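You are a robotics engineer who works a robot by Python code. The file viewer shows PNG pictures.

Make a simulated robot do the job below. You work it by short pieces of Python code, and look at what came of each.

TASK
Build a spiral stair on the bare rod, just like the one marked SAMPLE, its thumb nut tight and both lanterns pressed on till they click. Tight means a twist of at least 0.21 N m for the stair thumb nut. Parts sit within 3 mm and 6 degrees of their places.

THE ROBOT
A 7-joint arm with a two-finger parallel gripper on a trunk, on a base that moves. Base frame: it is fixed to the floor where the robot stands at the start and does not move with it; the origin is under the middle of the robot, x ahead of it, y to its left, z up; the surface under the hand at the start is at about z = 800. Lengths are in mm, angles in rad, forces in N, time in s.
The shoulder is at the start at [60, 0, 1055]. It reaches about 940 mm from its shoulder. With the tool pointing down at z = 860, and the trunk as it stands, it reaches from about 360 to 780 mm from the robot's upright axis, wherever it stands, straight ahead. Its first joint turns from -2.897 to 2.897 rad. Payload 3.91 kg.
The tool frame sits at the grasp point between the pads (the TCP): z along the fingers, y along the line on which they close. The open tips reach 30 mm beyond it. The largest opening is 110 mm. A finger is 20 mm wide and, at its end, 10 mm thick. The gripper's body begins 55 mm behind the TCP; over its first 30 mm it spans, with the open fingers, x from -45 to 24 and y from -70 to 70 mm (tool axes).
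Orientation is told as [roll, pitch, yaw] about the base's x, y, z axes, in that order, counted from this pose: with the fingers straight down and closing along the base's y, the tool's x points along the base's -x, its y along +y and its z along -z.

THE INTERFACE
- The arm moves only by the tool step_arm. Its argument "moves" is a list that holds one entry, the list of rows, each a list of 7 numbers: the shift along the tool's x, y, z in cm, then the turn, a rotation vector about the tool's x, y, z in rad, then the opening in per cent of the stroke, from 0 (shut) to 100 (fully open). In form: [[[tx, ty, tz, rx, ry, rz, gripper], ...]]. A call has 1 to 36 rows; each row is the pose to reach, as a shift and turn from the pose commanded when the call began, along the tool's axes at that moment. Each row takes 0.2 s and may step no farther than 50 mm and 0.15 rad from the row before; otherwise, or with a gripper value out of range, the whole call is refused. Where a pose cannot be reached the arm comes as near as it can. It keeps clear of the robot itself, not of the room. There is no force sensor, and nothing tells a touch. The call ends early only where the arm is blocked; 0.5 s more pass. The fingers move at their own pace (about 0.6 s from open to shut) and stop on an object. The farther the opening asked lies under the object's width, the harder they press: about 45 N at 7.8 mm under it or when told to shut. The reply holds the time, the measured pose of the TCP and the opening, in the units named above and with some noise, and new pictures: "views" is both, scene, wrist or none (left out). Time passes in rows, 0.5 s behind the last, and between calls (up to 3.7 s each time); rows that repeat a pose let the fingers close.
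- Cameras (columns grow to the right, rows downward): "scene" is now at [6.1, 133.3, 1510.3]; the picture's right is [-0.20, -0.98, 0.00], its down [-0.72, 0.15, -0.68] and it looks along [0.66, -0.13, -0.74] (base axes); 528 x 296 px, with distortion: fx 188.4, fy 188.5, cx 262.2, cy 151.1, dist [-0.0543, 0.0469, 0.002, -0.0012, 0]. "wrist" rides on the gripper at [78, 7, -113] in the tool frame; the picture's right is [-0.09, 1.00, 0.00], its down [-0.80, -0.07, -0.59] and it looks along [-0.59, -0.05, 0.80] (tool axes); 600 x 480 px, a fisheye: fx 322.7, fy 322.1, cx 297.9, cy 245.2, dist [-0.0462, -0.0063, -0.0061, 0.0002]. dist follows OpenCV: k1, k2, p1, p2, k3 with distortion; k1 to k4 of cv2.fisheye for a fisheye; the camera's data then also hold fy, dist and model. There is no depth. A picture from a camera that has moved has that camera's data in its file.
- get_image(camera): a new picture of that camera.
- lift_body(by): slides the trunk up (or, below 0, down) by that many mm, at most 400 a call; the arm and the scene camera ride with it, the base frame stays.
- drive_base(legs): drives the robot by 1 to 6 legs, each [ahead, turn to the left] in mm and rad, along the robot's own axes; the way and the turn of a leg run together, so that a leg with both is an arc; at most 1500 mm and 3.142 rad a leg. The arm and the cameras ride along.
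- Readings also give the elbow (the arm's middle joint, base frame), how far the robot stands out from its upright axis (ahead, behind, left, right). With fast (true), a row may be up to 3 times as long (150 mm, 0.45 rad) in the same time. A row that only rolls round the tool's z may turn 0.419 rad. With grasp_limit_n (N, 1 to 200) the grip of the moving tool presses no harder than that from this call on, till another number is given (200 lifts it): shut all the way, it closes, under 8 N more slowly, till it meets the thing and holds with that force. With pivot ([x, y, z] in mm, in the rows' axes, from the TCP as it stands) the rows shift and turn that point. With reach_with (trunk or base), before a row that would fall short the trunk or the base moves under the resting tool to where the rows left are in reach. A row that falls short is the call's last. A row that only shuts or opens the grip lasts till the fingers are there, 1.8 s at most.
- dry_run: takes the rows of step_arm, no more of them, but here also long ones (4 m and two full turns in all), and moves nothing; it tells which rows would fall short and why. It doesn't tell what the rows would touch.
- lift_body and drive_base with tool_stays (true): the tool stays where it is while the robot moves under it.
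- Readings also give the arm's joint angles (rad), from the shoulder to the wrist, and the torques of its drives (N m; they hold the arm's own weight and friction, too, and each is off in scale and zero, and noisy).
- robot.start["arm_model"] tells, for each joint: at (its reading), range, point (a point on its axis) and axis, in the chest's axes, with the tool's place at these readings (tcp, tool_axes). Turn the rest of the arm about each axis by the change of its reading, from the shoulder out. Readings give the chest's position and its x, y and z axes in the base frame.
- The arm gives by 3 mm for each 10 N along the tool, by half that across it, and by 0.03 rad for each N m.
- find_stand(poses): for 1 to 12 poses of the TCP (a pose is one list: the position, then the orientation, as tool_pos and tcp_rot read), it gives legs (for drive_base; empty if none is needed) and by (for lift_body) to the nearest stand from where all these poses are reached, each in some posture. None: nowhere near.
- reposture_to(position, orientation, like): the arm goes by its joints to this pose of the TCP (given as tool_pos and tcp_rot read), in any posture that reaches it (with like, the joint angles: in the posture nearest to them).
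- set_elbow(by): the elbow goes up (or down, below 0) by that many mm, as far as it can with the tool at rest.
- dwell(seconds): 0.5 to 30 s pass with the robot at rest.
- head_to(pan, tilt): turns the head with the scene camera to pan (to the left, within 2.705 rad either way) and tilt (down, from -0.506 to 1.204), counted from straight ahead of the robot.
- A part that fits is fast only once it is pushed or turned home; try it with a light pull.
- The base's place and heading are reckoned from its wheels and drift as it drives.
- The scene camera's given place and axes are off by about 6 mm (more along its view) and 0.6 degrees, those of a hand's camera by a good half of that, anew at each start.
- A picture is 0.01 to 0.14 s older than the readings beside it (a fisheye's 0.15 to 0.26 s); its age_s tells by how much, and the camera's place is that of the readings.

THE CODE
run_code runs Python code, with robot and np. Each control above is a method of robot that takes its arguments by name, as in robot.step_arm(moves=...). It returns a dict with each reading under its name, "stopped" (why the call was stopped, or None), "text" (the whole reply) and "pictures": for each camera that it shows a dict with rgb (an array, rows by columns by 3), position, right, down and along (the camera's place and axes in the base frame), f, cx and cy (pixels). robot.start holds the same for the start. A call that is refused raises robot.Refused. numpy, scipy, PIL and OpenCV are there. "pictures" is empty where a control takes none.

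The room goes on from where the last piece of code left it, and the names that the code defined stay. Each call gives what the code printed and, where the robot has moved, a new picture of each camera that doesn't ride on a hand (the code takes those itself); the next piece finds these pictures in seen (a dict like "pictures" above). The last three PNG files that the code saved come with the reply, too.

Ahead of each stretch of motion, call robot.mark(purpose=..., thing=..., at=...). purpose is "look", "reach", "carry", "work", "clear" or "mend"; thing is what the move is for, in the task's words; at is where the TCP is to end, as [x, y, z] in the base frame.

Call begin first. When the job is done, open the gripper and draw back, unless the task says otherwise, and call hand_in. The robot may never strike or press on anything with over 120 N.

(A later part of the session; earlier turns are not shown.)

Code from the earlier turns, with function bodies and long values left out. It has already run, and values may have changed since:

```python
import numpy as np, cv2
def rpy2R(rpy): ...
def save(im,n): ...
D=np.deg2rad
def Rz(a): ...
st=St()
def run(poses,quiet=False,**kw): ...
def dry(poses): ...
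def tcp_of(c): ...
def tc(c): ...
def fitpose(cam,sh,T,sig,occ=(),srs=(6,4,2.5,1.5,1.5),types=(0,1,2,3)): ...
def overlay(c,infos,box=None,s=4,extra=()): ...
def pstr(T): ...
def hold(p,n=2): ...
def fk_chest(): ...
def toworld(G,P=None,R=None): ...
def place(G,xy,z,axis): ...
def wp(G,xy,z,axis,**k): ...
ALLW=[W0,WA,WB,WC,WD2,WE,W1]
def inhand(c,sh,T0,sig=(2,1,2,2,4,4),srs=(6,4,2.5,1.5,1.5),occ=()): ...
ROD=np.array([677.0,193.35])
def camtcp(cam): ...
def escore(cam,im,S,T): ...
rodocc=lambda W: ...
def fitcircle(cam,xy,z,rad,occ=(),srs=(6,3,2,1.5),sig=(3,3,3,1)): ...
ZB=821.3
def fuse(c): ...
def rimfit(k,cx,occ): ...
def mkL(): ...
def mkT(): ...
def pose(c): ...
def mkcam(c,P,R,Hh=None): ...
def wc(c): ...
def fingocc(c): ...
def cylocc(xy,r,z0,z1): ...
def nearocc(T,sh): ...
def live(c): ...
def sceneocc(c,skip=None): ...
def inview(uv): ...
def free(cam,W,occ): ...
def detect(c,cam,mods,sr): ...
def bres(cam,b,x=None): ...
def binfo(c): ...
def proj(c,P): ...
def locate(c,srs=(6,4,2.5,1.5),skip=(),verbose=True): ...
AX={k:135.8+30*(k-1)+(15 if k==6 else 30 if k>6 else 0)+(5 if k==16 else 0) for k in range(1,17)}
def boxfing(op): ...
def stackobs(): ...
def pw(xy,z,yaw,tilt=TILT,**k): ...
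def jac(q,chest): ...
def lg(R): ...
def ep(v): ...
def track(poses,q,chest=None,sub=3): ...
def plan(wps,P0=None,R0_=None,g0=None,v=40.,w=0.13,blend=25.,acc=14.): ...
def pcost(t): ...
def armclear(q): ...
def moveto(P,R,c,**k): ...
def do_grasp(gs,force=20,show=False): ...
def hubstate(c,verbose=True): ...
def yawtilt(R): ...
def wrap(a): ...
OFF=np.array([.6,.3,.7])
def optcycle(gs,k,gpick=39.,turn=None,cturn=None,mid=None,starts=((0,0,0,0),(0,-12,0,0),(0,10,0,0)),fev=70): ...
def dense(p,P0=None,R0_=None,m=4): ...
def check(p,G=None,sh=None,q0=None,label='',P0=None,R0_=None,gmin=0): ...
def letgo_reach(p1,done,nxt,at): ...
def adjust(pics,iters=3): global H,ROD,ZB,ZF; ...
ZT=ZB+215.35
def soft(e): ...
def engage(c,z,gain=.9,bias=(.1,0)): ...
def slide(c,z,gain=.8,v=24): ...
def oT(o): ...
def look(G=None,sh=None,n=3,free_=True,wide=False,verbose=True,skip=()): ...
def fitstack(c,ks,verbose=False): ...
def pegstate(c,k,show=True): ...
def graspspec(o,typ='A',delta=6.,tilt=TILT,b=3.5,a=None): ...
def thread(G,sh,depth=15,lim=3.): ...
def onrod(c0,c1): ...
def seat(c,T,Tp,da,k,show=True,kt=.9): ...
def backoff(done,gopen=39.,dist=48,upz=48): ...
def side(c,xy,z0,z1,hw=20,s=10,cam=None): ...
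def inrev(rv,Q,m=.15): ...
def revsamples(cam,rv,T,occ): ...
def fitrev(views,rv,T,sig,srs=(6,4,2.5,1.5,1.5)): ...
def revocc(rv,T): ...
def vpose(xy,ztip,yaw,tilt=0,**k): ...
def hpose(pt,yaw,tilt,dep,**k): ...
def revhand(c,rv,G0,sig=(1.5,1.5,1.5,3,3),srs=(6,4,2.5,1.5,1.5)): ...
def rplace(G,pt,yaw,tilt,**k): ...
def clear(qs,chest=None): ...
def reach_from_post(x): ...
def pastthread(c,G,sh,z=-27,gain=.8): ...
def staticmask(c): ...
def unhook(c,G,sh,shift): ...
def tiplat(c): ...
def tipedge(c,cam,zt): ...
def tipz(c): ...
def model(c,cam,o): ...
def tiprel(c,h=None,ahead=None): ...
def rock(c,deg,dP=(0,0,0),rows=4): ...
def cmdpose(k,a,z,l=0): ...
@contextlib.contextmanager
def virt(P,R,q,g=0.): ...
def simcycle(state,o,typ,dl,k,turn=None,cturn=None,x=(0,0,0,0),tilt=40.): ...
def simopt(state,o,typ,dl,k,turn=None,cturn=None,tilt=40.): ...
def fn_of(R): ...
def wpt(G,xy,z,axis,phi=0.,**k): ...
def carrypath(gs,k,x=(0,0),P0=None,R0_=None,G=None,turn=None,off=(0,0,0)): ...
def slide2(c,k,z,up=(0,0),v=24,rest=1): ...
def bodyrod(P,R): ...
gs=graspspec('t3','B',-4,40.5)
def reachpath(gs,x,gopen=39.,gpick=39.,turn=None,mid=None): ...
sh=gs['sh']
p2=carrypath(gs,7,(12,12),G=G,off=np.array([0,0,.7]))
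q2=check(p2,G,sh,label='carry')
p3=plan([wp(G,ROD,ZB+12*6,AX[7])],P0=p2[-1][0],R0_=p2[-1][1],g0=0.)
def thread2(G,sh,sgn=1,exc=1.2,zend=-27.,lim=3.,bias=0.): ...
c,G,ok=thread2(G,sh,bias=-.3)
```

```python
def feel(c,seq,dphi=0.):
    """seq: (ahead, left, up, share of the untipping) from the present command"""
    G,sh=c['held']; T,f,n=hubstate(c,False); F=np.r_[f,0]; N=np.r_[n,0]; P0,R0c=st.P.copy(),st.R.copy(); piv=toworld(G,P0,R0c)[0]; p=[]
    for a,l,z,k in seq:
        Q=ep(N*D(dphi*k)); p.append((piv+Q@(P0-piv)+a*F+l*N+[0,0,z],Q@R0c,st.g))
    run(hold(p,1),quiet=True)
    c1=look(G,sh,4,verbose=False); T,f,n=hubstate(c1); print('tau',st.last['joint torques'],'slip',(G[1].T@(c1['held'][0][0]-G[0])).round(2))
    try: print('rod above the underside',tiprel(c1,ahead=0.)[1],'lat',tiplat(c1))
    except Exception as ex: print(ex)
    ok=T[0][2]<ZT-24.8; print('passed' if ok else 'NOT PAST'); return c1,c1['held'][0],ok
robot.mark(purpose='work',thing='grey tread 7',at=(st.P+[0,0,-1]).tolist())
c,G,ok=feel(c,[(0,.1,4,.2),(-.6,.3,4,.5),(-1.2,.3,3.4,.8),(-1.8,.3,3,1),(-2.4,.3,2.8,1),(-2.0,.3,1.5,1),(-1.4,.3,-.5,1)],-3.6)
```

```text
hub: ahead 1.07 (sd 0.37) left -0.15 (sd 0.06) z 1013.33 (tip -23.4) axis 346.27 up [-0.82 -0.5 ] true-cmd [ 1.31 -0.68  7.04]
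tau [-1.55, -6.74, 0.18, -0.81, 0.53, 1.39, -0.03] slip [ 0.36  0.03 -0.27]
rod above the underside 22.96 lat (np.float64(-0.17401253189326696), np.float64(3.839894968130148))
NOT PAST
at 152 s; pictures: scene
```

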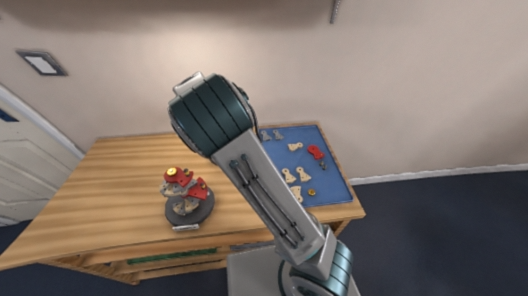

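```python
def wrenchmap(q,pt):
    p,r,J=jac(np.array(q),fk_chest()); Jv=J[:3]+np.cross((J[3:]/300).T,pt-p).T
    return -Jv.T/1000   # change of drive torque per N on the tool
def force(r,r0,pt,F,N):
    A=wrenchmap(r['joint angles'],pt)@np.c_[F,N,[0,0,1.]]; d=np.array(r['joint torques'])-np.array(r0['joint torques']); w=1/np.array([.4,.5,.4,.4,.3,.4,.1])
    x=np.linalg.lstsq(A*w[:,None],d*w,rcond=None)[0]; return x.round(1),(d-A@x).round(2),A
T,f,n=hubstate(c,False); F3=np.r_[f,0]; N3=np.r_[n,0]
L=[l[1] for l in st.log[-3:]]
for r in L: print(r['t'],r['joint angles'],r['joint torques'],r['tool_pos'])
for r in L[1:]:
    x,res,A=force(r,L[0],T[0],F3,N3); print(x,res)
print(A.round(2))
for l in st.log[-3:]:
    d=np.array(l[1]['tool_pos'])-l[0][0]; print('read-cmd f %.2f n %.2f z %.2f'%(d@F3,d@N3,d[2]), np.rad2deg(lg(rpy2R(l[1]['tcp_rot'])@l[0][1].T))@np.c_[F3,N3,[0,0,1]])
for cc in ALLW[-4:]:
    d=tcp_of(cc)[0]-cc['cmd'][0]; d2=pose(cc)[0]-cc['cmd'][0]; print(cc['t'],'cam-cmd f %.2f n %.2f z %.2f'%(d@F3,d@N3,d[2]),'true-cmd f %.2f n %.2f z %.2f'%(d2@F3,d2@N3,d2[2]),(np.rad2deg(lg(pose(cc)[1]@cc['cmd'][1].T))@np.c_[F3,N3,[0,0,1]]).round(2),cc['held'][0][0].round(2))
```

```text
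147.8 [-0.806, 0.545, -0.518, 1.567, -0.236, 0.607, 0.88] [-0.24, -13.24, -4.23, -6.57, -0.2, -0.38, -0.12] [664.1, 198.2, 1074.1]
149.8 [-0.815, 0.579, -0.531, 1.606, -0.244, 0.531, 0.911] [-0.74, -6.95, -0.82, -2.2, 0.34, 0.68, -0.02] [665.2, 195.2, 1047.9]
151.5 [-0.899, 0.588, -0.616, 1.656, -0.304, 0.452, 0.993] [-1.55, -6.74, 0.18, -0.81, 0.53, 1.39, -0.03] [662.8, 195.9, 1046.4]
[ 0.7 -1.3 11.5] [ 0.46 -0.17  0.59 -0.1  -0.22  0.24  0.1 ]
[ 4.5 -0.  12.2] [ 0.35 -0.13  0.47 -0.14 -0.24  0.31  0.09]
[[-0.37  0.53  0.  ]
 [ 0.02  0.04  0.54]
 [ 0.33 -0.45  0.2 ]
 [ 0.2   0.34  0.41]
 [ 0.07 -0.07  0.05]
 [ 0.1   0.2   0.08]
 [ 0.   -0.01 -0.  ]]
read-cmd f -0.67 n 0.88 z -0.47 [ 0.18094878 -0.01549956  0.10954824]
read-cmd f -0.07 n -1.35 z 7.23 [ 0.45579677 -0.760888    0.14313728]
read-cmd f 0.94 n -1.70 z 6.96 [ 0.3184568  -1.11336425  0.34852216]
147.8 cam-cmd f -1.63 n -1.31 z 0.05 true-cmd f 0.53 n 0.34 z 2.08 [ 0.15 -0.09 -0.02] [11.42  0.19 33.64]
147.8 cam-cmd f -1.63 n -1.31 z 0.05 true-cmd f 0.53 n 0.34 z 2.08 [ 0.15 -0.09 -0.02] [11.51  0.19 33.47]
149.8 cam-cmd f -0.13 n -1.51 z 8.51 true-cmd f -0.05 n 0.01 z 6.78 [ 0.36 -0.67  0.03] [11.49  0.14 33.49]
151.5 cam-cmd f 0.28 n -1.68 z 7.26 true-cmd f 1.46 n -0.26 z 7.04 [ 0.28 -1.01  0.19] [11.39  0.19 33.93]
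at 152 s; pictures: none, as the robot has not moved
```

```python
c,G,ok=feel(c,[(0,.1,2.2,0),(0,.1,3.5,0),(-.2,.1,4.5,0),(-.5,.1,5.2,0),(-.9,.1,5.3,0),(-.9,.1,4.2,0),(-.3,.1,2,0),(.2,.1,0,0)])
T,f,n=hubstate(c,False); print(force(st.last,L[0],T[0],F3,N3)[:2])
save(overlay(c,[c['hi']],box=(240,130,340,250),s=6),'t.png')
```

```text
hub: ahead 0.89 (sd 0.37) left -0.08 (sd 0.06) z 1013.40 (tip -23.3) axis 346.19 up [-0.79 -0.55] true-cmd [ 0.96 -0.63  7.13]
tau [-1.7, -7.4, -0.18, -1.61, 0.46, 1.13, -0.02] slip [0.04 0.05 0.  ]
rod above the underside 22.96 lat (np.float64(-0.1511048275749276), np.float64(3.8084999964058963))
NOT PAST
(array([ 3.9, -0.5, 10.9]), array([ 0.25, -0.06,  0.35, -0.13, -0.23,  0.31,  0.1 ]))
at 153 s; pictures: scene, t.png
```

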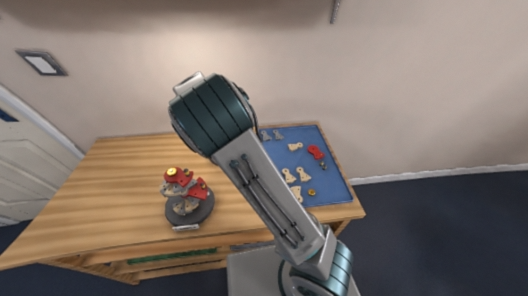

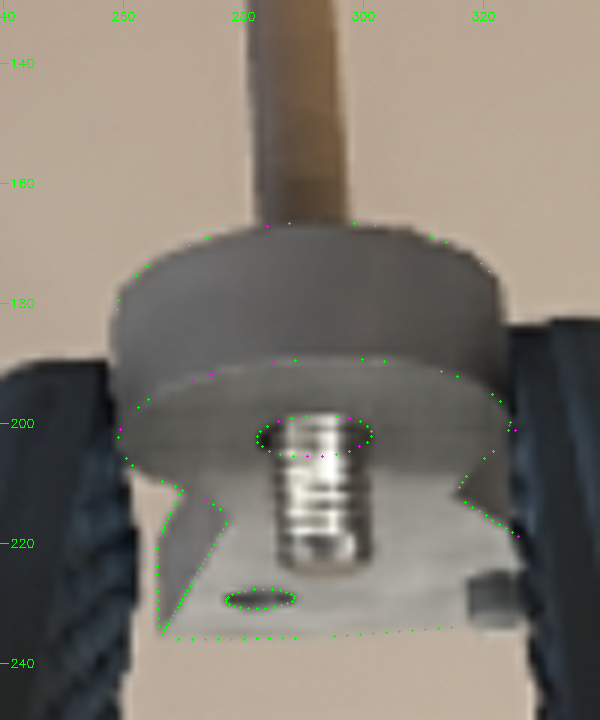

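```python
c,G,ok=feel(c,[(.8,.1,3.5,0),(1.6,.1,5.3,0),(2.3,.1,5.4,0),(3.0,.1,5.1,0),(3.6,.1,4.8,0),(4.2,.1,4.5,0),(3.8,.1,2.6,0),(3.2,.1,.5,0)])
T,f,n=hubstate(c,False); print(force(st.last,L[0],T[0],F3,N3)[:2])
save(overlay(c,[c['hi']],box=(240,130,340,250),s=6),'t.png')
```

```text
hub: ahead 2.00 (sd 0.37) left 0.28 (sd 0.06) z 1009.31 (tip -27.4) axis 346.29 up [ 0.45 -0.33] true-cmd [-0.25  0.31  2.64]
tau [0.36, -11.63, -5.25, -6.02, -0.22, -0.98, -0.05] slip [-0.13 -0.12  0.12]
rod above the underside 27.29 lat (np.float64(0.19133255389961543), np.float64(3.692950869773451))
passed
(array([-3.5, -0.4,  2.8]), array([-0.49,  0.13, -0.6 ,  0.24,  0.05, -0.39,  0.07]))
at 155 s; pictures: scene, t.png
```

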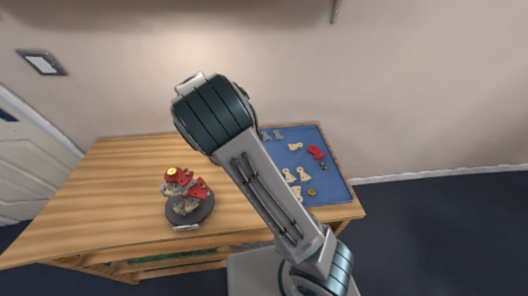

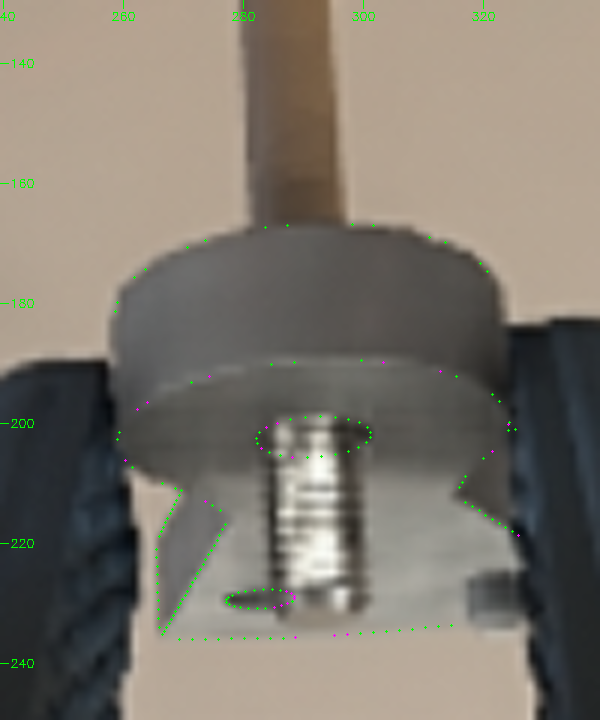

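```python
p=slide2(c,7,ZB+72+1+25); check(p,G,None,label='slide'); print((p[-1][0]-st.P)@F3,(p[-1][0]-st.P)@N3,yawtilt(p[-1][1]))
robot.mark(purpose='carry',thing='grey tread 7',at=(p[-1][0]+[0,0,-25]).tolist())
run(p,quiet=True)
c=look(G,sh,4); G=c['held'][0]; print('tau',st.last['joint torques'])
T,Tp,da=pegstate(c,7)
```

```text
slide 9 rows; end q [-0.91  0.76 -0.64  1.71 -0.28  0.29  1.09] max step 0.04 ik err 0.1 limit margin 0.86 (j4) {'wrist-rod': (47, 7)}
     fing-rod 11 11 11 11 11 11 11 11 11
     fing-stack . . 89 72 50 34 24 21 21
     body-rod 60 56 47 33 17 10 10 10 10
-2.2087711238077095 -0.0727199953716928 (np.float64(-17.597850608209303), np.float64(40.21115561235467))
in hand [11.39  0.19 33.6 ] moved [-0.13  0.09  0.13  0.3  -0.01 -0.04] fit 0.21 0.94
t 157.3 dp [ 0.87  0.08  0.49 -0.02 -0.08 -0.01] sd [0.28 0.11 0.15] t12:197/0.07 t13:216/0.13 t14:220/0.16 plate:74/0.19 plate:50/0.20 table:134/0.17  
tau [0.73, -12.64, -7.11, -4.54, -0.1, 0.41, -0.05]
hub: ahead 1.26 (sd 0.29) left -0.46 (sd 0.05) z 917.18 (tip -119.5) axis 345.48 up [-0.22 -0.17] true-cmd [ 0.76 -0.47  0.28]
s6 P [676.23 194.05 882.3 ] axis 300.55 up [-2.13 -1.69] dz 0.92 dang -0.25 211 0.94
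s5 P [675.79 194.09 870.31] axis 256.18 up [-1.65 -2.54] dz 0.93 dang 0.38 130 0.95
s4 P [675.96 194.23 858.21] axis 226.46 up [-1.95 -2.54] dz 0.83 dang 0.66 107 0.94
peg-hole: turn -0.27 deg, radial -1.21, gap 22.9 nominal turn 0.32 peg base z 1.73
at 157 s; pictures: scene, a.png
```

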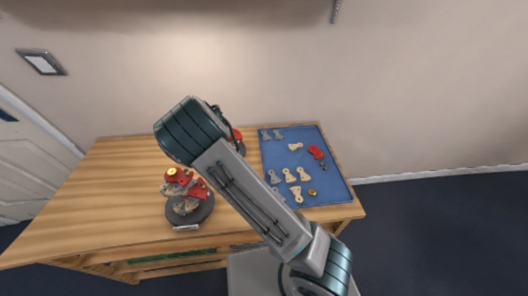

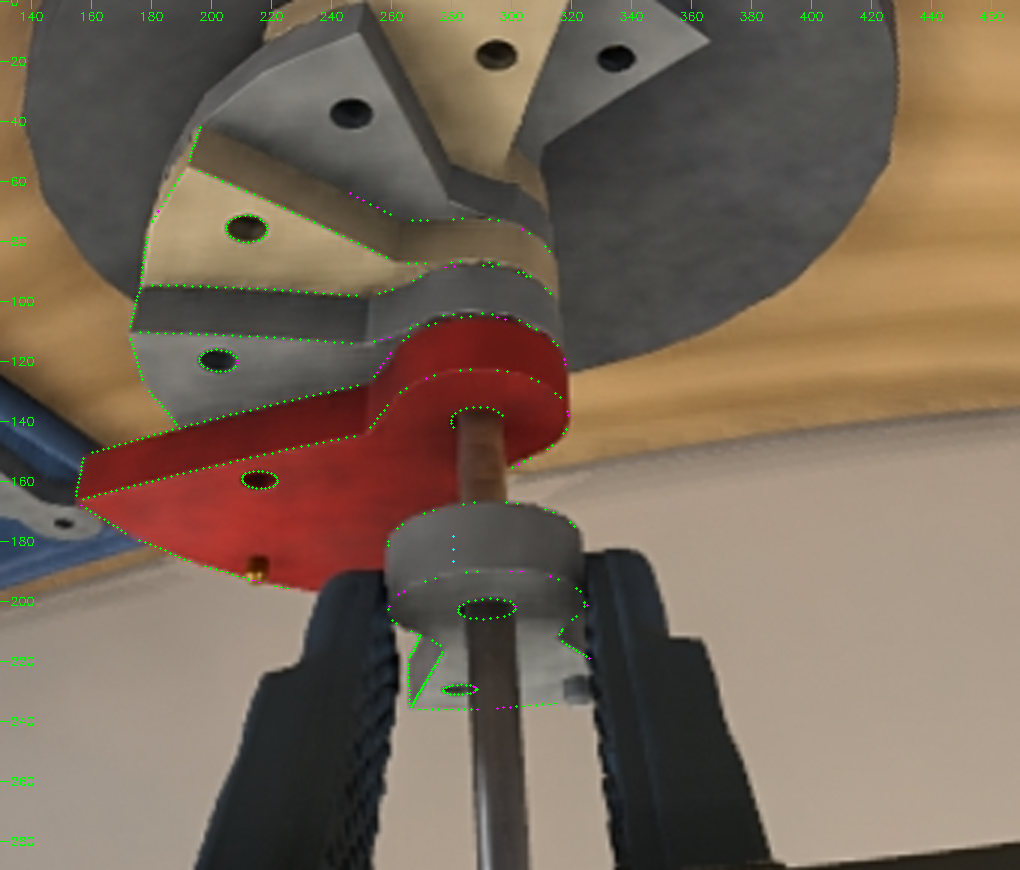

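```python
_inhand0=globals().get('_inhand0',inhand); BIASB=1.55
def inhand(c,sh,T0,*a,**k):
    B=T0[1][0,0]<-.3 and sh['kind'] in 'GB'; cp=tc(c)['position']
    ray=lambda T:(T[0]-cp)/np.linalg.norm(T[0]-cp)
    if B and not st.__dict__.get('rawG'): T0=(T0[0]+BIASB*ray(T0),T0[1])
    T,i=_inhand0(c,sh,T0,*a,**k)
    if B: T=(T[0]-BIASB*ray(T),T[1])
    return T,i
st.rawG=True; c=look(G,sh,4); st.rawG=False; G=c['held'][0]
T,Tp,da=pegstate(c,7,show=False)
robot.mark(purpose='carry',thing='grey tread 7',at=(st.P+[0,0,-23]).tolist())
c2=seat(c,T,Tp,da,7,kt=.6)
```

```text
in hand [12.07  0.3  32.15] moved [-0.05  0.02  0.02  0.01  0.   -0.  ] fit 0.21 0.92
t 157.3 dp [ 0.85  0.08  0.49 -0.02 -0.08 -0.01] sd [0.28 0.11 0.15] t12:197/0.08 t13:216/0.12 t14:220/0.17 plate:74/0.19 plate:50/0.19 table:136/0.16  
hub: ahead -0.21 (sd 0.29) left -0.35 (sd 0.05) z 917.85 (tip -118.9) axis 345.48 up [-0.22 -0.18] true-cmd [ 0.75 -0.47  0.28]
s6 P [676.38 193.99 882.22] axis 300.47 up [-2.17 -1.66] dz 0.84 dang -0.33 211 0.95
s5 P [675.63 194.26 870.4 ] axis 256.16 up [-1.55 -2.49] dz 1.02 dang 0.36 132 0.94
s4 P [675.9  194.28 858.17] axis 226.39 up [-1.72 -2.82] dz 0.79 dang 0.59 100 0.96
peg-hole: turn -0.07 deg, radial 0.41, gap 23.6 nominal turn 0.32 peg base z 1.68
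s6 P [676.61 194.32 881.98] axis 300.00 up [-1.28 -0.85] dz 0.60 dang -0.80 178 0.9
seated (b 3.0) P [676.22 193.89 894.27] axis 345.95 up [-1.26 -0.95] gap at hub 0.28, hole-peg [0.26 0.42 0.25] moved in hand [ 0.48 -0.01 -0.19  0.1  -0.06  0.01] 0.94 tau [-0.61, -12.88, -6.68, -4.46, 0.0, -0.24, -0.05]
good
at 159 s; pictures: scene, b.png
```

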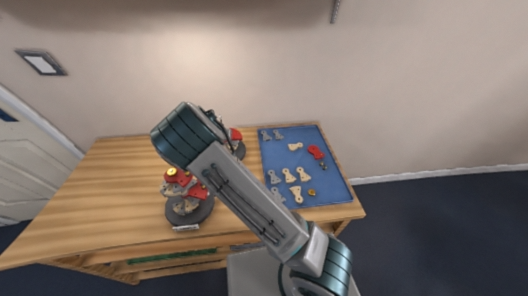

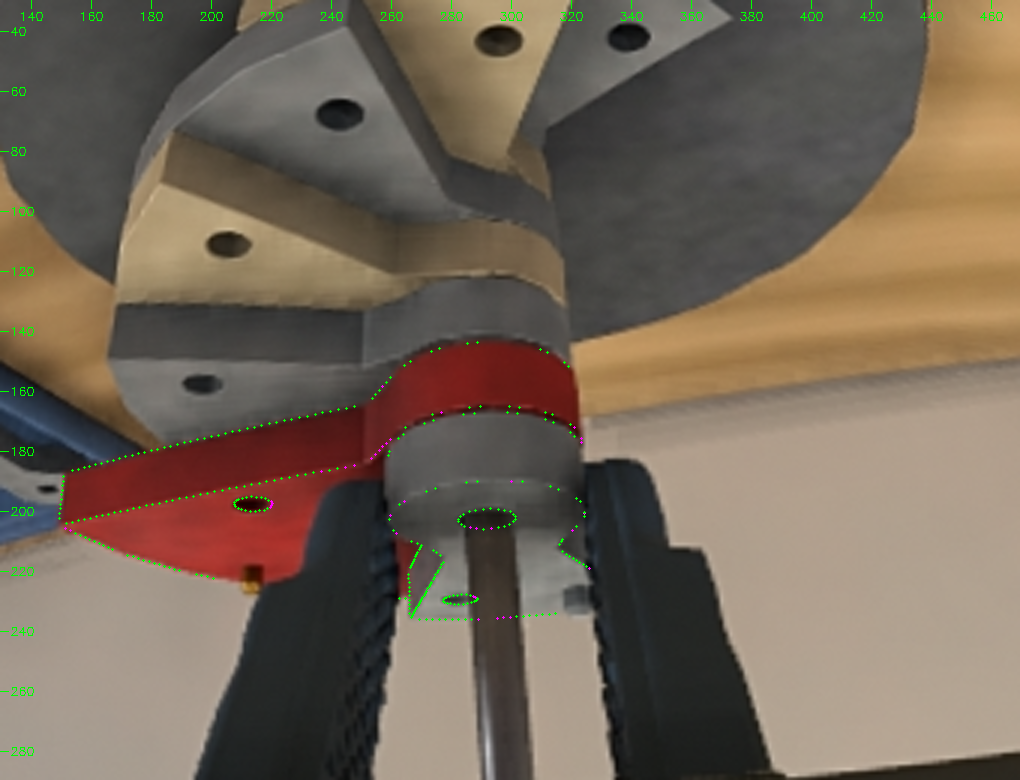

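```python
PHI=0.
def prep(o,typ,dl,k,tilt=40.,back=(44,0,46,0),turn=None,cturn=None,mid=None,x=None,starts=((0,0,0,0),(0,-14,0,0)),**kw):
    gs_=graspspec(o,typ,dl,tilt); gs_['back']=back; gs_.update(kw); gs_['k']=k; gs_['cturn']=cturn
    x=optcycle(gs_,k,turn=turn,cturn=cturn,mid=mid,starts=starts,fev=60) if x is None else np.array(x,float); gs_['x']=x
    p1=reachpath(gs_,x[:2],turn=turn,mid=mid); q1=check(p1,label='reach'); dry(p1)
    p2=carrypath(gs_,k,x[2:],gs_['P'],gs_['R'],turn=cturn,off=OFF); q2=check(p2,gs_['G'],gs_['sh'],q0=q1,label='carry',P0=gs_['P'],R0_=gs_['R'])
    p3=plan([wp(gs_['G'],ROD,ZB+12*(k-1),AX[k])],P0=p2[-1][0],R0_=p2[-1][1],g0=0.); check(p3,gs_['G'],None,q0=q2,label='down',P0=p2[-1][0],R0_=p2[-1][1])
    return gs_,p1
gs,p1=prep('t12','B',5,8,tilt=41.5)
```

```text
cost 0.85 x [1. 3. 2. 1.] [ 0.43  1.27 -0.18  0.79 -2.47 -1.66  0.66] [-0.64  0.44 -0.45  1.76 -2.37 -0.34  2.42] [-0.06  0.64  0.29  1.86 -2.18  0.11  2.02] sample 61
reach 24 rows; end q [ 0.42  1.27 -0.21  0.79 -2.45 -1.66  0.65] max step 0.26 ik err 0.9 limit margin 0.32 (j6) {'wrist-rod': (47, 0)}
     fing-rod 17 17 17 19 23 19 20 31 50 72 95 . . . . . . . . . . . . .
     fing-stack 0 1 6 22 40 37 37 35 34 36 43 55 73 95 . . . . . . . . . .
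     fing-tray 75 76 83 . . . . . . 96 92 87 83 77 71 65 58 52 46 40 34 24 9 2
     body-rod 11 12 19 34 48 49 51 62 80 . . . . . . . . . . . . . . .
every row is in reach
carry 18 rows; end q [-0.66  0.44 -0.48  1.76 -2.34 -0.34  2.4 ] max step 0.24 ik err 0.8 limit margin 0.34 (j6) {}
     fing-rod . . . . . . . . . . . 79 57 35 23 21 17 14
     fing-tray -11 -4 16 41 62 83 . . . . . . . . . . . .
     body-tray 21 30 51 76 97 . . . . . . . . . . . . .
     held-rod . . . . . . . . . . 78 58 44 34 19 17 15 12
     held-tray -11 -8 13 37 58 79 . . . . . . . . . . . .
down 7 rows; end q [-0.05  0.64  0.31  1.86 -2.14  0.11  1.97] max step 0.24 ik err 1.0 limit margin 0.54 (j5) {'wrist-rod': (49, 6)}
     fing-rod 12 11 11 12 12 12 12
     fing-stack . . 82 47 21 8 3
     body-rod 85 73 52 25 13 13 13
at 159 s; pictures: scene
```

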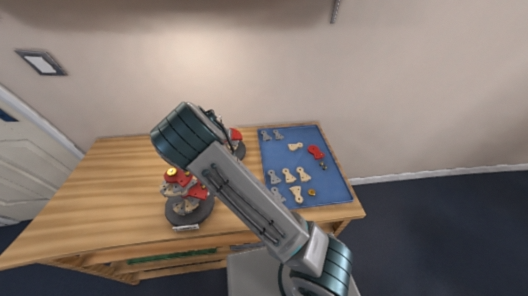

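```python
g_=graspspec('t12','B',5,41.5); g_['back']=(44,0,46,0)
for xx in ((0,-12),(0,-19),(0,-26),(-10,-15),(10,-19)):
    p1=reachpath(g_,xx); t=track(p1,st.last['joint angles']); print(xx,len(p1),t[-1].round(2),'step %.2f'%np.abs(np.diff(t[:,:7],axis=0)).max(),'min|q6| %.2f'%np.abs(t[:,5]).min(),round(min(armclear(q) for q in t)))
gs,p1=prep('t12','B',5,8,tilt=41.5,x=(0,-19,0,0))
print(track(p1,st.last['joint angles'])[::2].round(2))
```

```text
(0, -12) 24 [ 0.86  1.54  1.29  0.79 -0.67  1.66 -1.93  0.  ] step 0.35 min|q6| 0.06 61
(0, -19) 25 [ 0.84  1.48  1.13  0.79 -0.51  1.62 -1.99  0.  ] step 0.29 min|q6| 0.14 61
(0, -26) 25 [ 0.81  1.42  0.98  0.79 -0.37  1.59 -2.05  0.  ] step 0.26 min|q6| 0.20 61
(-10, -15) 25 [ 0.85  1.5   1.21  0.79 -0.59  1.64 -1.96  0.  ] step 0.33 min|q6| 0.11 61
(10, -19) 25 [ 0.84  1.48  1.15  0.79 -0.53  1.62 -1.99  0.  ] step 0.29 min|q6| 0.13 61
reach 25 rows; end q [ 0.84  1.48  1.13  0.79 -0.51  1.62 -1.99] max step 0.29 ik err 1.4 limit margin 0.37 (j6) {'wrist-rod': (47, 0)}
     fing-rod 17 17 17 19 24 19 19 27 45 65 86 . . . . . . . . . . . . . .
     fing-stack 0 1 6 21 40 37 36 35 33 33 34 45 62 82 . . . . . . . . . . .
     fing-tray 75 76 83 98 . . . . . 96 92 88 84 78 72 66 60 55 49 44 39 34 23 8 2
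     body-rod 11 12 19 34 47 43 43 47 59 76 93 . . . . . . . . . . . . . .
every row is in reach
carry 18 rows; end q [-0.    0.42  0.36  1.76 -0.36  0.27  0.23] max step 0.23 ik err 1.3 limit margin 0.38 (j6) {}
     fing-rod . . . . . . . . . . . 80 57 35 23 21 17 14
     fing-tray -11 -4 16 41 61 81 . . . . . . . . . . . .
     body-tray 21 30 51 75 95 . . . . . . . . . . . . .
     held-rod . . . . . . . . . . 81 59 45 34 19 17 15 12
     held-tray -11 -8 13 37 57 77 97 . . . . . . . . . . .
down 7 rows; end q [-0.25  0.62  0.05  1.86 -0.41 -0.06  0.33] max step 0.09 ik err 0.2 limit margin 0.71 (j4) {'wrist-rod': (49, 6)}
     fing-rod 12 11 11 12 12 12 12
     fing-stack . . 82 47 21 8 3
     body-rod 85 73 52 25 13 13 13
[[-0.93  0.81 -0.66  1.74 -0.27  0.2   1.12  0.  ]
 [-0.99  0.76 -0.69  1.78 -0.27  0.23  1.12  0.08]
 [-1.    0.65 -0.68  1.87 -0.32  0.23  1.05  0.2 ]
 [-0.6   0.53 -0.34  1.93 -0.41  0.14  0.72  1.21]
 [-0.03  0.51  0.18  1.93 -0.44  0.18  0.3   1.33]
 [ 0.42  0.61  0.59  1.87 -0.43  0.34 -0.12  0.9 ]
 [ 0.68  0.76  0.82  1.78 -0.43  0.52 -0.5   0.55]
 [ 0.85  0.92  0.97  1.66 -0.44  0.7  -0.85  0.43]
 [ 0.95  1.1   1.07  1.51 -0.45  0.92 -1.19  0.36]
 [ 0.96  1.25  1.12  1.28 -0.46  1.2  -1.51  0.39]
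 [ 0.9   1.38  1.15  0.98 -0.48  1.5  -1.82  0.47]
 [ 0.85  1.44  1.14  0.81 -0.5   1.63 -1.97  0.04]
 [ 0.84  1.48  1.13  0.79 -0.51  1.62 -1.99  0.  ]]
at 159 s; pictures: scene
```

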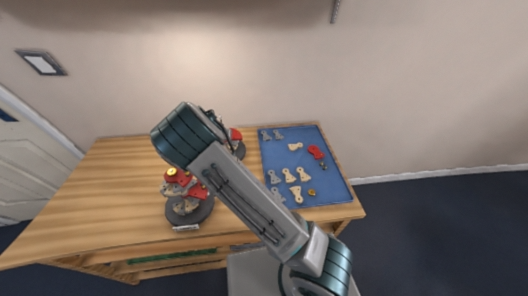

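```python
gs,p1=prep('t12','B',5,8,tilt=41.5,x=(0,-22,0,0),back=(56,14,52,0))
assert min(st.chk['fing-rod'])>=10
letgo_reach(p1,'grey tread 7','beige tread 8',gs['P'])
c=look(); T,i=fitpose(wc(c),gs['sh'],oT(gs['o']),[1,1,.3,.05,.05,1],sceneocc(c,gs['o']),srs=(3,2,1.5)); print(pstr(T),i['mad'],i['inl'],'true-cmd',(pose(c)[0]-st.P).round(2), yawtilt(pose(c)[1]),yawtilt(st.R))
save(overlay(c,binfo(c),box=(0,0,600,320),s=2),'g.png')
```

```text
reach 26 rows; end q [ 0.83  1.45  1.07  0.79 -0.45  1.6  -2.02] max step 0.29 ik err 1.2 limit margin 0.39 (j6) {'wrist-rod': (47, 0)}
     fing-rod 17 16 13 14 24 31 30 35 48 64 83 . . . . . . . . . . . . . . .
     fing-stack 0 1 4 18 41 50 48 47 43 41 41 47 59 76 95 . . . . . . . . . . .
     fing-tray 75 76 82 96 . . . . . . 98 94 90 85 79 73 67 61 55 49 44 39 33 23 8 2
     body-rod 11 12 19 34 52 57 55 56 63 76 90 . . . . . . . . . . . . . . .
every row is in reach
carry 18 rows; end q [-0.05  0.42  0.31  1.76 -0.27  0.26  0.16] max step 0.24 ik err 1.3 limit margin 0.40 (j6) {}
     fing-rod . . . . . . . . . . . 80 57 35 23 21 17 14
     fing-tray -11 -4 16 41 61 81 . . . . . . . . . . . .
     body-tray 21 30 51 75 95 . . . . . . . . . . . . .
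     held-rod . . . . . . . . . . 81 59 45 34 19 17 15 12
     held-tray -11 -8 13 37 57 77 97 . . . . . . . . . . .
down 7 rows; end q [-0.23  0.62  0.07  1.86 -0.31 -0.06  0.23] max step 0.09 ik err 0.2 limit margin 0.71 (j4) {'wrist-rod': (49, 6)}
     fing-rod 12 11 11 12 12 12 12
     fing-stack . . 82 47 21 8 3
     body-rod 85 73 52 25 13 13 13
t 164.7 pos [ 645.1 -203.4  853.9] err [ 1.3 -1.4  0. ] rot err [ 0.03  0.05 -0.03] open 43.3 stopped None
   q [0.815, 1.431, 1.005, 0.791, -0.394, 1.597, -2.039] tau [0.05, -18.29, 8.17, -3.25, 0.45, 0.42, 0.0] chest [0.1, 0.2, 1055.3]
t 164.7 dp [-2.11 -0.2  -0.18  0.03 -0.02 -0.  ] sd [0.1  0.16 0.09] t1:182/0.18 t2:238/0.20 t4:139/0.30 t5:181/0.17 t6:205/0.14 t12:220/0.21 t13:118/0.19 t14:203/0.19 T:288/0.33 plate:39/0.19 table:128/0.17  
P [ 640.5  -188.16  804.11] axis 98.66 up [-0.01 -0.04] 0.19 0.98 true-cmd [-1.92 -0.66 -0.02] (np.float64(103.66579967027857), np.float64(41.51368324659798)) (np.float64(103.6578819482072), np.float64(41.500000000000014))
at 165 s; pictures: scene, g.png
```

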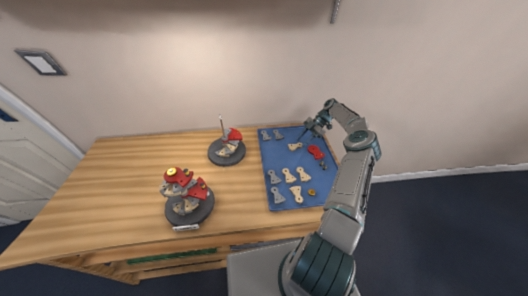

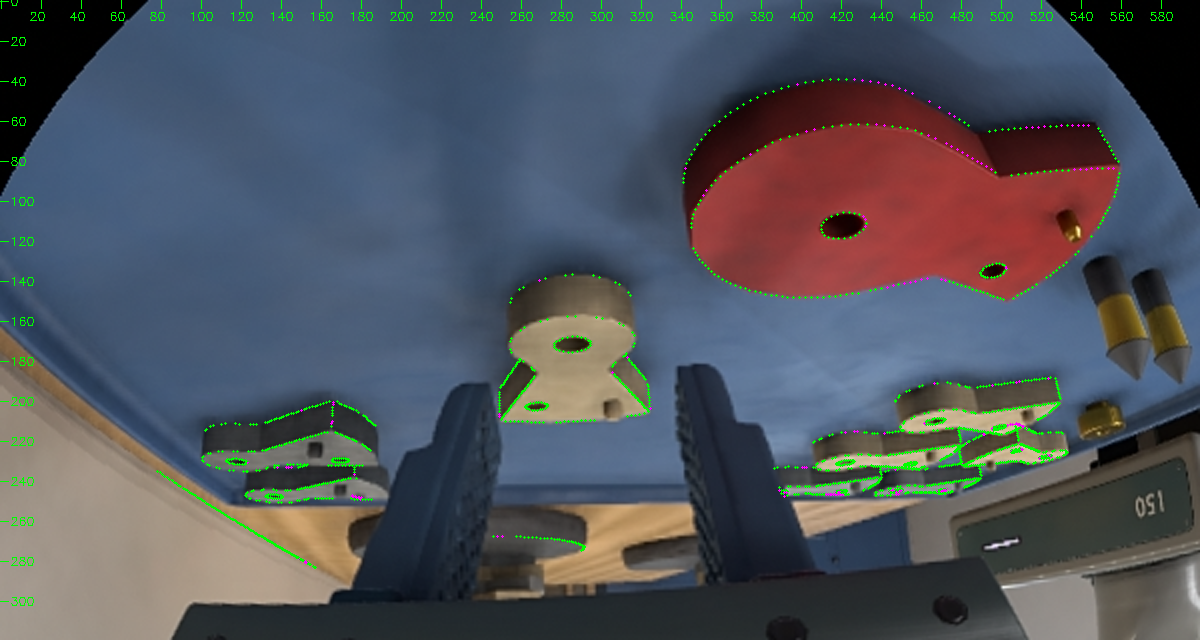

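```python
cT=c; Tmap=oT('t12')
robot.mark(purpose='reach',thing='beige tread 8',at=gs['P'].tolist())
G=do_grasp(gs,32,show=True); sh=gs['sh']
c=look(G,sh,5); G=c['held'][0]; T=toworld(G,*pose(c)); f,n=fn_of(st.R); print('held minus map: f %.2f n %.2f z %.2f'%((T[0]-Tmap[0])@f,(T[0]-Tmap[0])@n,(T[0]-Tmap[0])[2]))
print('b',(G[1].T@(np.array([10,0,30.])-G[0])).round(2))
p2=carrypath(gs,8,(0,0),G=G,off=np.array([.5,.3,1.])); q2=check(p2,G,sh,label='carry'); dry(p2)
```

```text
t 164.7 dp [-2.11 -0.2  -0.18  0.03 -0.02 -0.  ] sd [0.1  0.16 0.09] t1:182/0.17 t2:238/0.19 t4:140/0.30 t5:181/0.18 t6:205/0.15 t12:220/0.21 t13:118/0.19 t14:204/0.19 T:288/0.32 plate:39/0.25 table:127/0.16  
t12 seen P [ 640.5  -188.15  804.1 ] axis 98.66 up [-0.01 -0.04] map [ 640.5  -188.55  804.27   98.66] 0.19 0.98 true-cmd [-1.92 -0.66 -0.02]
opening 30.4
in hand [ 9.67  0.14 32.41] moved [ 0.34  0.17  1.93 -0.11 -0.28  0.5 ] fit 0.17 0.96
in hand [ 9.75  0.13 32.26] moved [-0.17 -0.02  0.06 -0.05  0.03 -0.02] fit 0.17 0.96
t 166.4 dp [-1.51 -0.37 -1.7  -0.04  0.02  0.01] sd [0.16 0.19 0.09] t1:166/0.40 t2:232/0.23 t4:167/0.32 t5:178/0.28 t6:205/0.16 t13:141/0.30 t14:211/0.20 T:291/0.36 table:40/0.17  
held minus map: f 0.93 n -0.71 z -0.03
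b [-1.66 -0.27  1.53]
carry 18 rows; end q [-0.09  0.42  0.25  1.76 -0.2   0.26  0.1 ] max step 0.24 ik err 1.3 limit margin 0.41 (j6) {}
     fing-rod . . . . . . . . . . . 80 56 33 21 20 16 12
     fing-tray -11 -4 16 41 61 80 . . . . . . . . . . . .
     body-tray 21 30 51 75 95 . . . . . . . . . . . . .
     held-rod . . . . . . . . . . 81 59 45 34 19 17 15 12
     held-tray -11 -6 15 39 59 79 98 . . . . . . . . . . .
every row is in reach
at 166 s; pictures: scene, g.png, h.png
```

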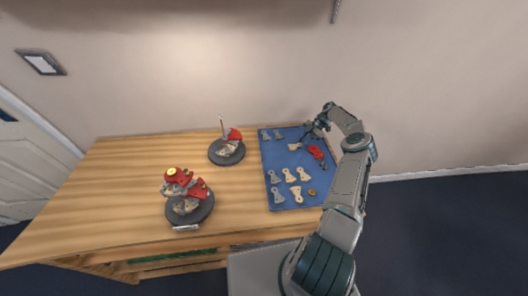

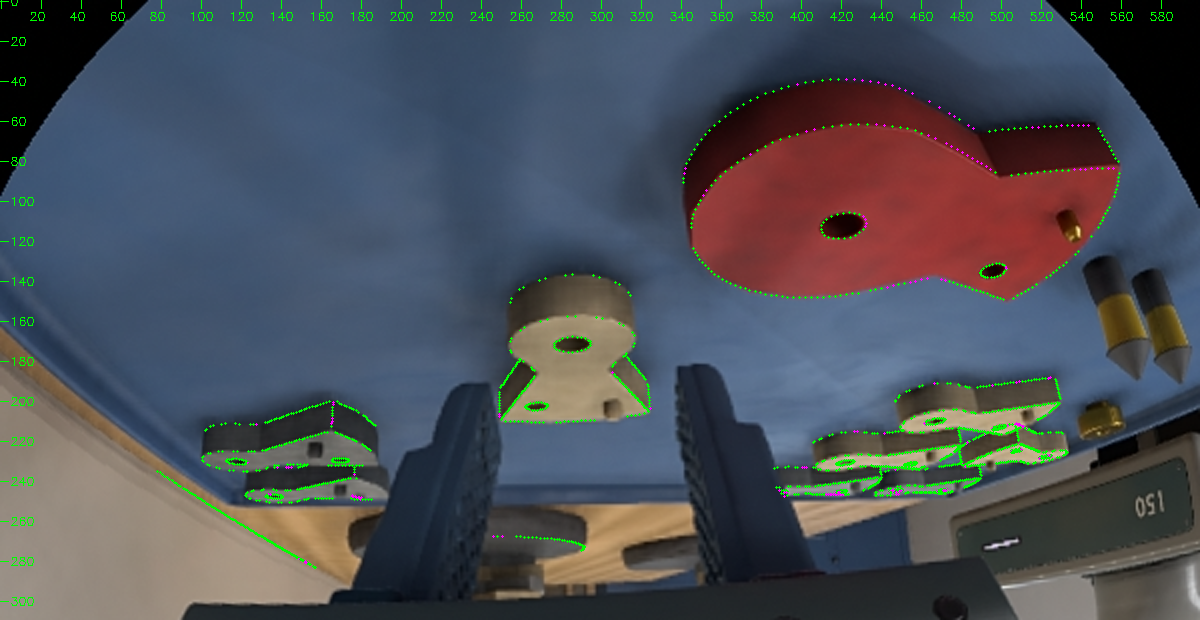

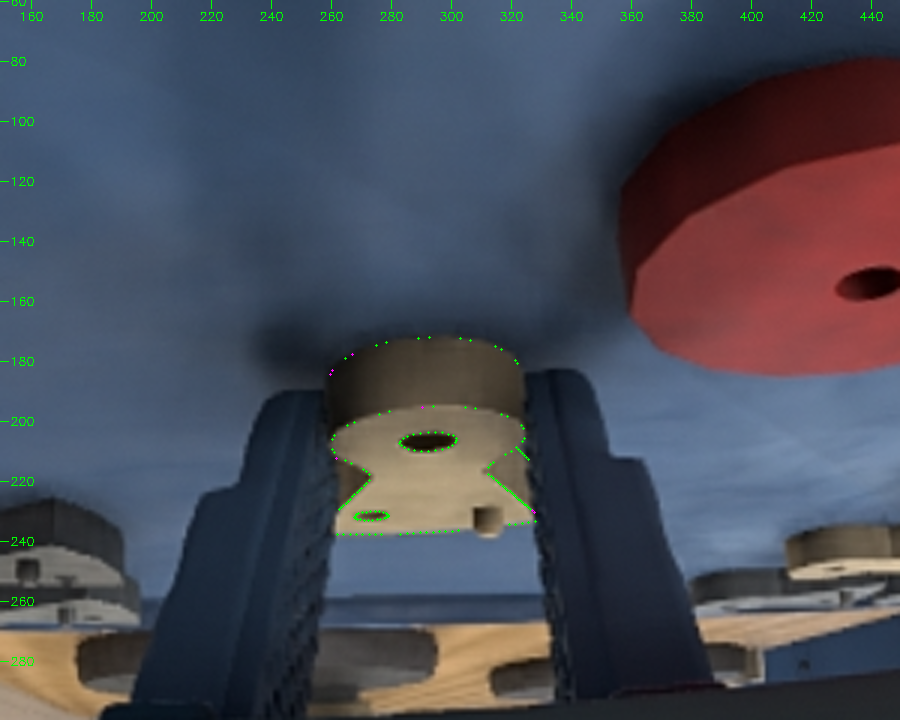

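```python
def thread3(G,sh,zend=-24.6,lim=3.,bias=0.,c0=None):
    c0=look(G,sh,5,verbose=False) if c0 is None else c0; G=c0['held'][0]; T,f,n=hubstate(c0); h=T[0][2]-ZT
    assert np.linalg.norm(T[0][:2]-ROD)<lim and c0['hi']['inl']>.75 and h>1.5 and np.sqrt(np.diag(c0['cov']))[:3].max()<.55
    e=np.r_[(ROD+bias*f-T[0][:2]),0]; st.r0=st.last
    run(hold([(st.P+e+[0,0,z-h],st.R,st.g) for z in (h-1,.7,-3,-9,-15,-20,-23,zend)],1),quiet=True)
    return shoulder(G,sh)
def shoulder(G,sh):
    c=look(G,sh,5,verbose=False); G=c['held'][0]; T,f,n=hubstate(c)
    try: hh=tiprel(c,ahead=0.)[1]; print('rod above the underside',hh,'lat',tiplat(c))
    except Exception as ex: print(ex); hh=0
    print('force',force(st.last,st.r0,T[0],np.r_[f,0],np.r_[n,0])[:2],'fit',c['hi']['inl'],G[0].round(2))
    save(overlay(c,[c['hi']],box=(240,140,340,260),s=5),'t.png')
    ok=hh>23.5 and T[0][2]<ZT-23.3; print('passed' if ok else 'NOT PAST'); return c,G,ok
robot.mark(purpose='carry',thing='beige tread 8',at=place(G,ROD,ZB+84,AX[8])[0].tolist())
run(hold(p2,1))
c=look(G,sh,5); G=c['held'][0]; T,f,n=hubstate(c); print('tau',st.last['joint torques'])
save(overlay(c,[c['hi']]+binfo(c),box=(0,0,600,320),s=2),'a.png')
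```

```text
t 170.4 pos [ 663.1  187.3 1070.6] err [ 0.8 -1.4 -0.3] rot err [-0.09  0.19  0.06] open 30.4 stopped None
   q [-0.086, 0.419, 0.258, 1.752, -0.204, 0.269, 0.105] tau [0.05, -11.69, 1.97, -6.72, 0.01, -0.82, -0.12] chest [0.1, 0.8, 1055.2]
in hand [10.32  0.04 31.85] moved [-0.69 -0.15 -0.08 -0.05  0.    0.21] fit 0.2 0.96
t 170.4 dp [ 0.6   1.16  1.01  0.03 -0.02  0.  ] sd [0.31 0.11 0.22] t13:159/0.16 t14:25/0.13 plate:28/0.22 plate:134/0.16 table:263/0.28 table:29/0.06  
hub: ahead 0.02 (sd 0.29) left -0.02 (sd 0.08) z 1041.07 (tip +4.3) axis 16.05 up [0.13 0.14] true-cmd [1.22 0.66 0.94]
tau [0.05, -11.69, 1.97, -6.72, 0.01, -0.82, -0.12]
at 170 s; pictures: scene, a.png
```

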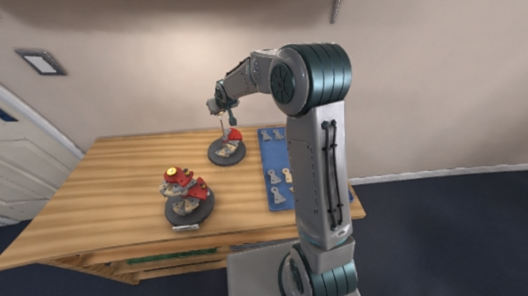

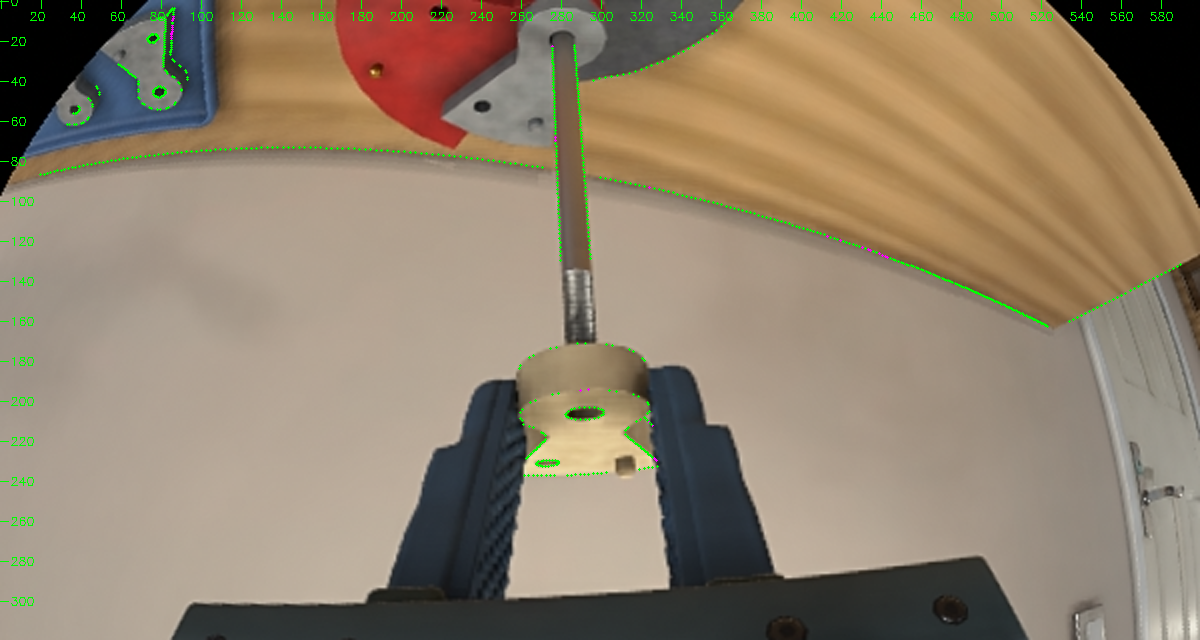

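```python
c,G,ok=thread3(G,sh,c0=c)
```

```text
hub: ahead 0.02 (sd 0.29) left -0.02 (sd 0.08) z 1041.07 (tip +4.3) axis 16.05 up [0.13 0.14] true-cmd [1.22 0.66 0.94]
hub: ahead -0.12 (sd 0.28) left 0.66 (sd 0.07) z 1014.27 (tip -22.5) axis 16.18 up [-0.39  0.05] true-cmd [0.39 1.11 3.15]
rod above the underside 22.32 lat (np.float64(0.5982273431439832), np.float64(3.8758134625325087))
force (array([4.6, 0.4, 1.8]), array([-0.82, -0.12, -0.91, -0.  , -0.04,  0.01,  0.14])) fit 0.9 [10.22  0.   32.16]
NOT PAST
at 172 s; pictures: scene, t.png
```

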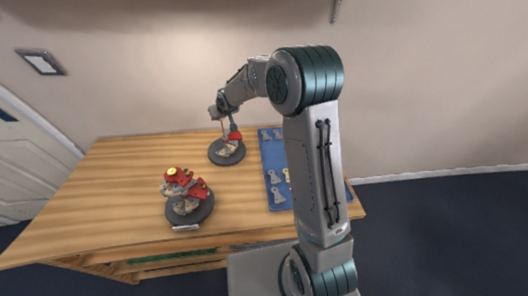

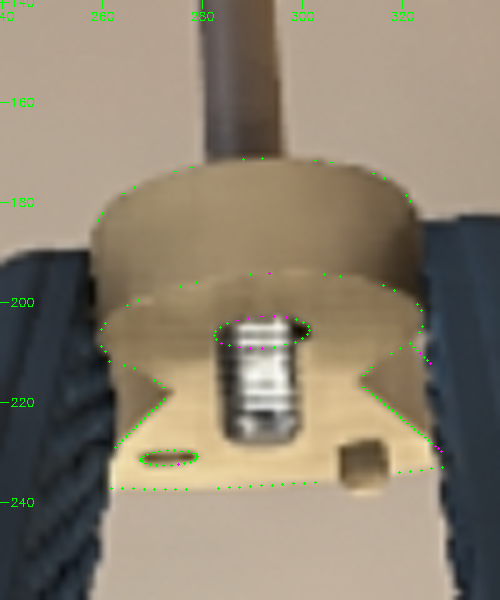

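```python
print(st.r0['joint angles'],st.r0['joint torques']); print(st.last['joint angles'],st.last['joint torques'])
def feel(c,seq,dphi=0.):
    G,sh=c['held']; T,f,n=hubstate(c,False); F=np.r_[f,0]; N=np.r_[n,0]; P0,R0c=st.P.copy(),st.R.copy(); piv=toworld(G,P0,R0c)[0]; p=[]
    for a,l,z,k in seq:
        Q=ep(N*D(dphi*k)); p.append((piv+Q@(P0-piv)+a*F+l*N+[0,0,z],Q@R0c,st.g))
    run(hold(p,1),quiet=True); return shoulder(G,sh)
robot.mark(purpose='work',thing='beige tread 8',at=(st.P+[0,0,-2]).tolist())
c,G,ok=feel(c,[(0,-.6,1.6,0),(0,-1.1,1.8,0),(0,-1.6,1.4,0),(0,-1.7,.5,0),(0,-1.1,-1.2,0)])
print(st.last['joint angles'],st.last['joint torques'])
```

```text
[-0.086, 0.419, 0.258, 1.752, -0.204, 0.269, 0.105] [0.05, -11.69, 1.97, -6.72, 0.01, -0.82, -0.12]
[-0.113, 0.447, 0.223, 1.791, -0.22, 0.192, 0.122] [-0.39, -10.51, 0.6, -4.26, -0.03, 0.31, 0.01]
hub: ahead -0.32 (sd 0.28) left 0.56 (sd 0.07) z 1014.58 (tip -22.2) axis 16.21 up [-0.37 -0.01] true-cmd [0.06 1.99 4.51]
rod above the underside 22.37 lat (np.float64(0.3375056043062589), np.float64(3.8496894710352834))
force (array([3.8, 1.6, 4.2]), array([-0.8 , -0.08, -0.87, -0.09, -0.  ,  0.2 ,  0.11])) fit 0.88 [10.32  0.01 31.9 ]
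NOT PAST
[-0.11, 0.449, 0.225, 1.791, -0.22, 0.19, 0.12] [0.37, -8.95, -0.19, -3.61, -0.06, 0.75, -0.04]
at 174 s; pictures: scene, t.png
```

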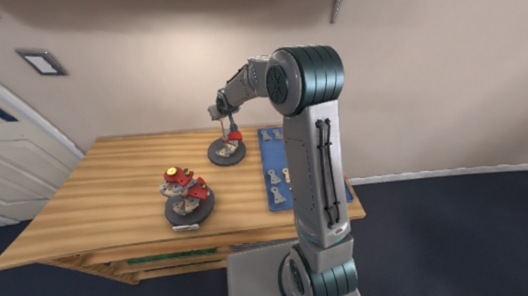

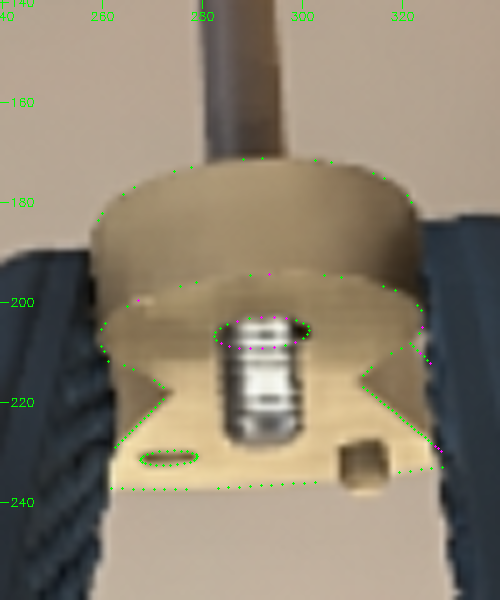

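```python
c,G,ok=feel(c,[(0,-.2,3.2,0),(-.4,-.3,4.8,0),(-1.3,-.2,3.8,0),(-1.2,-.1,3.0,0),(-.3,-.1,2.7,0),(.7,-.1,2.5,0),(1.6,-.1,2.2,0),(1.0,0,.6,0),(.5,0,-.8,0)])
print(st.last['joint angles'],st.last['joint torques'])
```

```text
hub: ahead -0.83 (sd 0.28) left -0.22 (sd 0.07) z 1010.20 (tip -26.5) axis 16.03 up [0.14 0.25] true-cmd [-0.06  1.05  0.85]
rod above the underside 27.05 lat (np.float64(0.1820589888085336), np.float64(3.2148185093699264))
force (array([ 2. ,  0.2, -1.1]), array([-0.72, -0.18, -0.83,  0.2 , -0.07, -0.4 ,  0.11])) fit 0.87 [10.45  0.09 31.55]
passed
[-0.113, 0.457, 0.222, 1.791, -0.22, 0.19, 0.122] [-0.5, -12.51, 1.04, -6.3, -0.06, -1.02, -0.01]
at 176 s; pictures: scene, t.png
```

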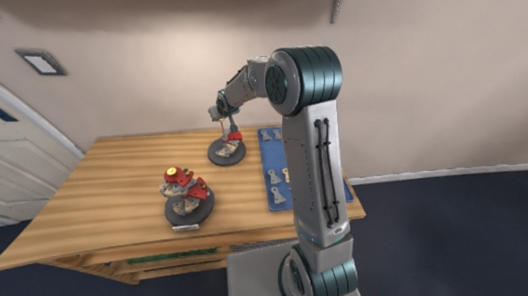

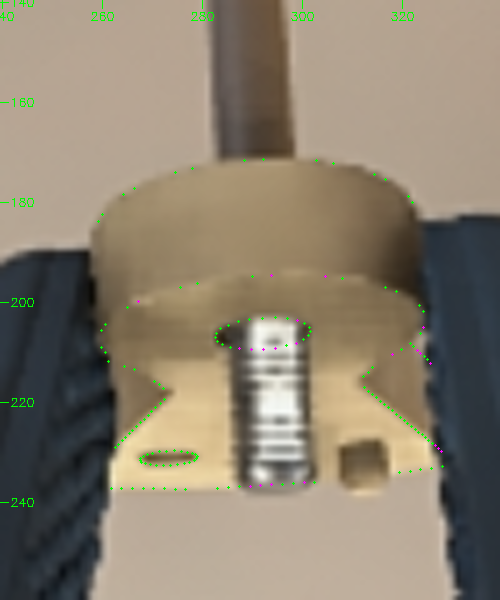

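```python
def slide2(c,k,z,up=(0,0),v=24,rest=1,gain=.7):
    G,sh=c['held']; T,f,n=hubstate(c,False); up=np.array(up,float)
    Rt=ep(np.r_[-up[1],up[0],0])@Rz(D(AX[k])); R=Rt@G[1].T; xy=T[0][:2]+gain*(ROD-up*6-T[0][:2])
    w1=moveto(np.r_[xy,T[0][2]-8]-R@G[0],R,c); w2=moveto(np.r_[xy,z]-R@G[0],R,c)
    return hold(plan([dict(P=w1['P'],R=w1['R'],v=9,b=2),dict(P=w2['P'],v=v)] if z<T[0][2]-10 else [dict(P=w2['P'],R=w2['R'],v=6)],acc=8),rest)
p=slide2(c,8,ZB+84+1+22); check(p,G,None,label='slide')
robot.mark(purpose='carry',thing='beige tread 8',at=(p[-1][0]+[0,0,-22]).tolist())
run(p,quiet=True)
c=look(G,sh,4); G=c['held'][0]; print('tau',st.last['joint torques'])
T,Tp,da=pegstate(c,8)
```

```text
slide 8 rows; end q [-0.21  0.58  0.1   1.85 -0.24 -0.01  0.16] max step 0.05 ik err 0.1 limit margin 0.72 (j4) {'wrist-rod': (51, 6)}
     fing-rod 10 10 10 10 10 10 10 10
     fing-stack 95 86 71 50 32 22 19 19
     body-rod 61 54 43 27 14 12 12 12
in hand [10.41  0.1  31.57] moved [ 0.04  0.01  0.01 -0.05  0.04 -0.03] fit 0.18 0.89
t 177.5 dp [ 0.28  1.04  1.14  0.03  0.01 -0.01] sd [0.25 0.09 0.13] t13:199/0.15 t14:17/0.30 plate:72/0.18 plate:46/0.22 table:206/0.22 table:21/0.04  
tau [0.55, -12.71, 0.49, -5.32, -0.06, -0.78, -0.11]
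hub: ahead -0.51 (sd 0.24) left -0.09 (sd 0.05) z 928.88 (tip -107.8) axis 15.50 up [ 0.02 -0.21] true-cmd [-0.36  0.84  1.32]
s7 P [676.28 193.75 893.79] axis 346.07 up [-1.31 -0.81] dz 0.41 dang 0.27 150 0.93
s6 P [675.99 194.02 881.84] axis 300.50 up [-1.37 -0.88] dz 0.46 dang -0.30 213 0.93
s5 P [675.6  194.18 869.99] axis 256.27 up [-1.33 -1.57] dz 0.61 dang 0.47 128 0.91
peg-hole: turn 0.25 deg, radial 0.59, gap 23.1 nominal turn 0.30 peg base z 1.47
at 177 s; pictures: scene, a.png
```

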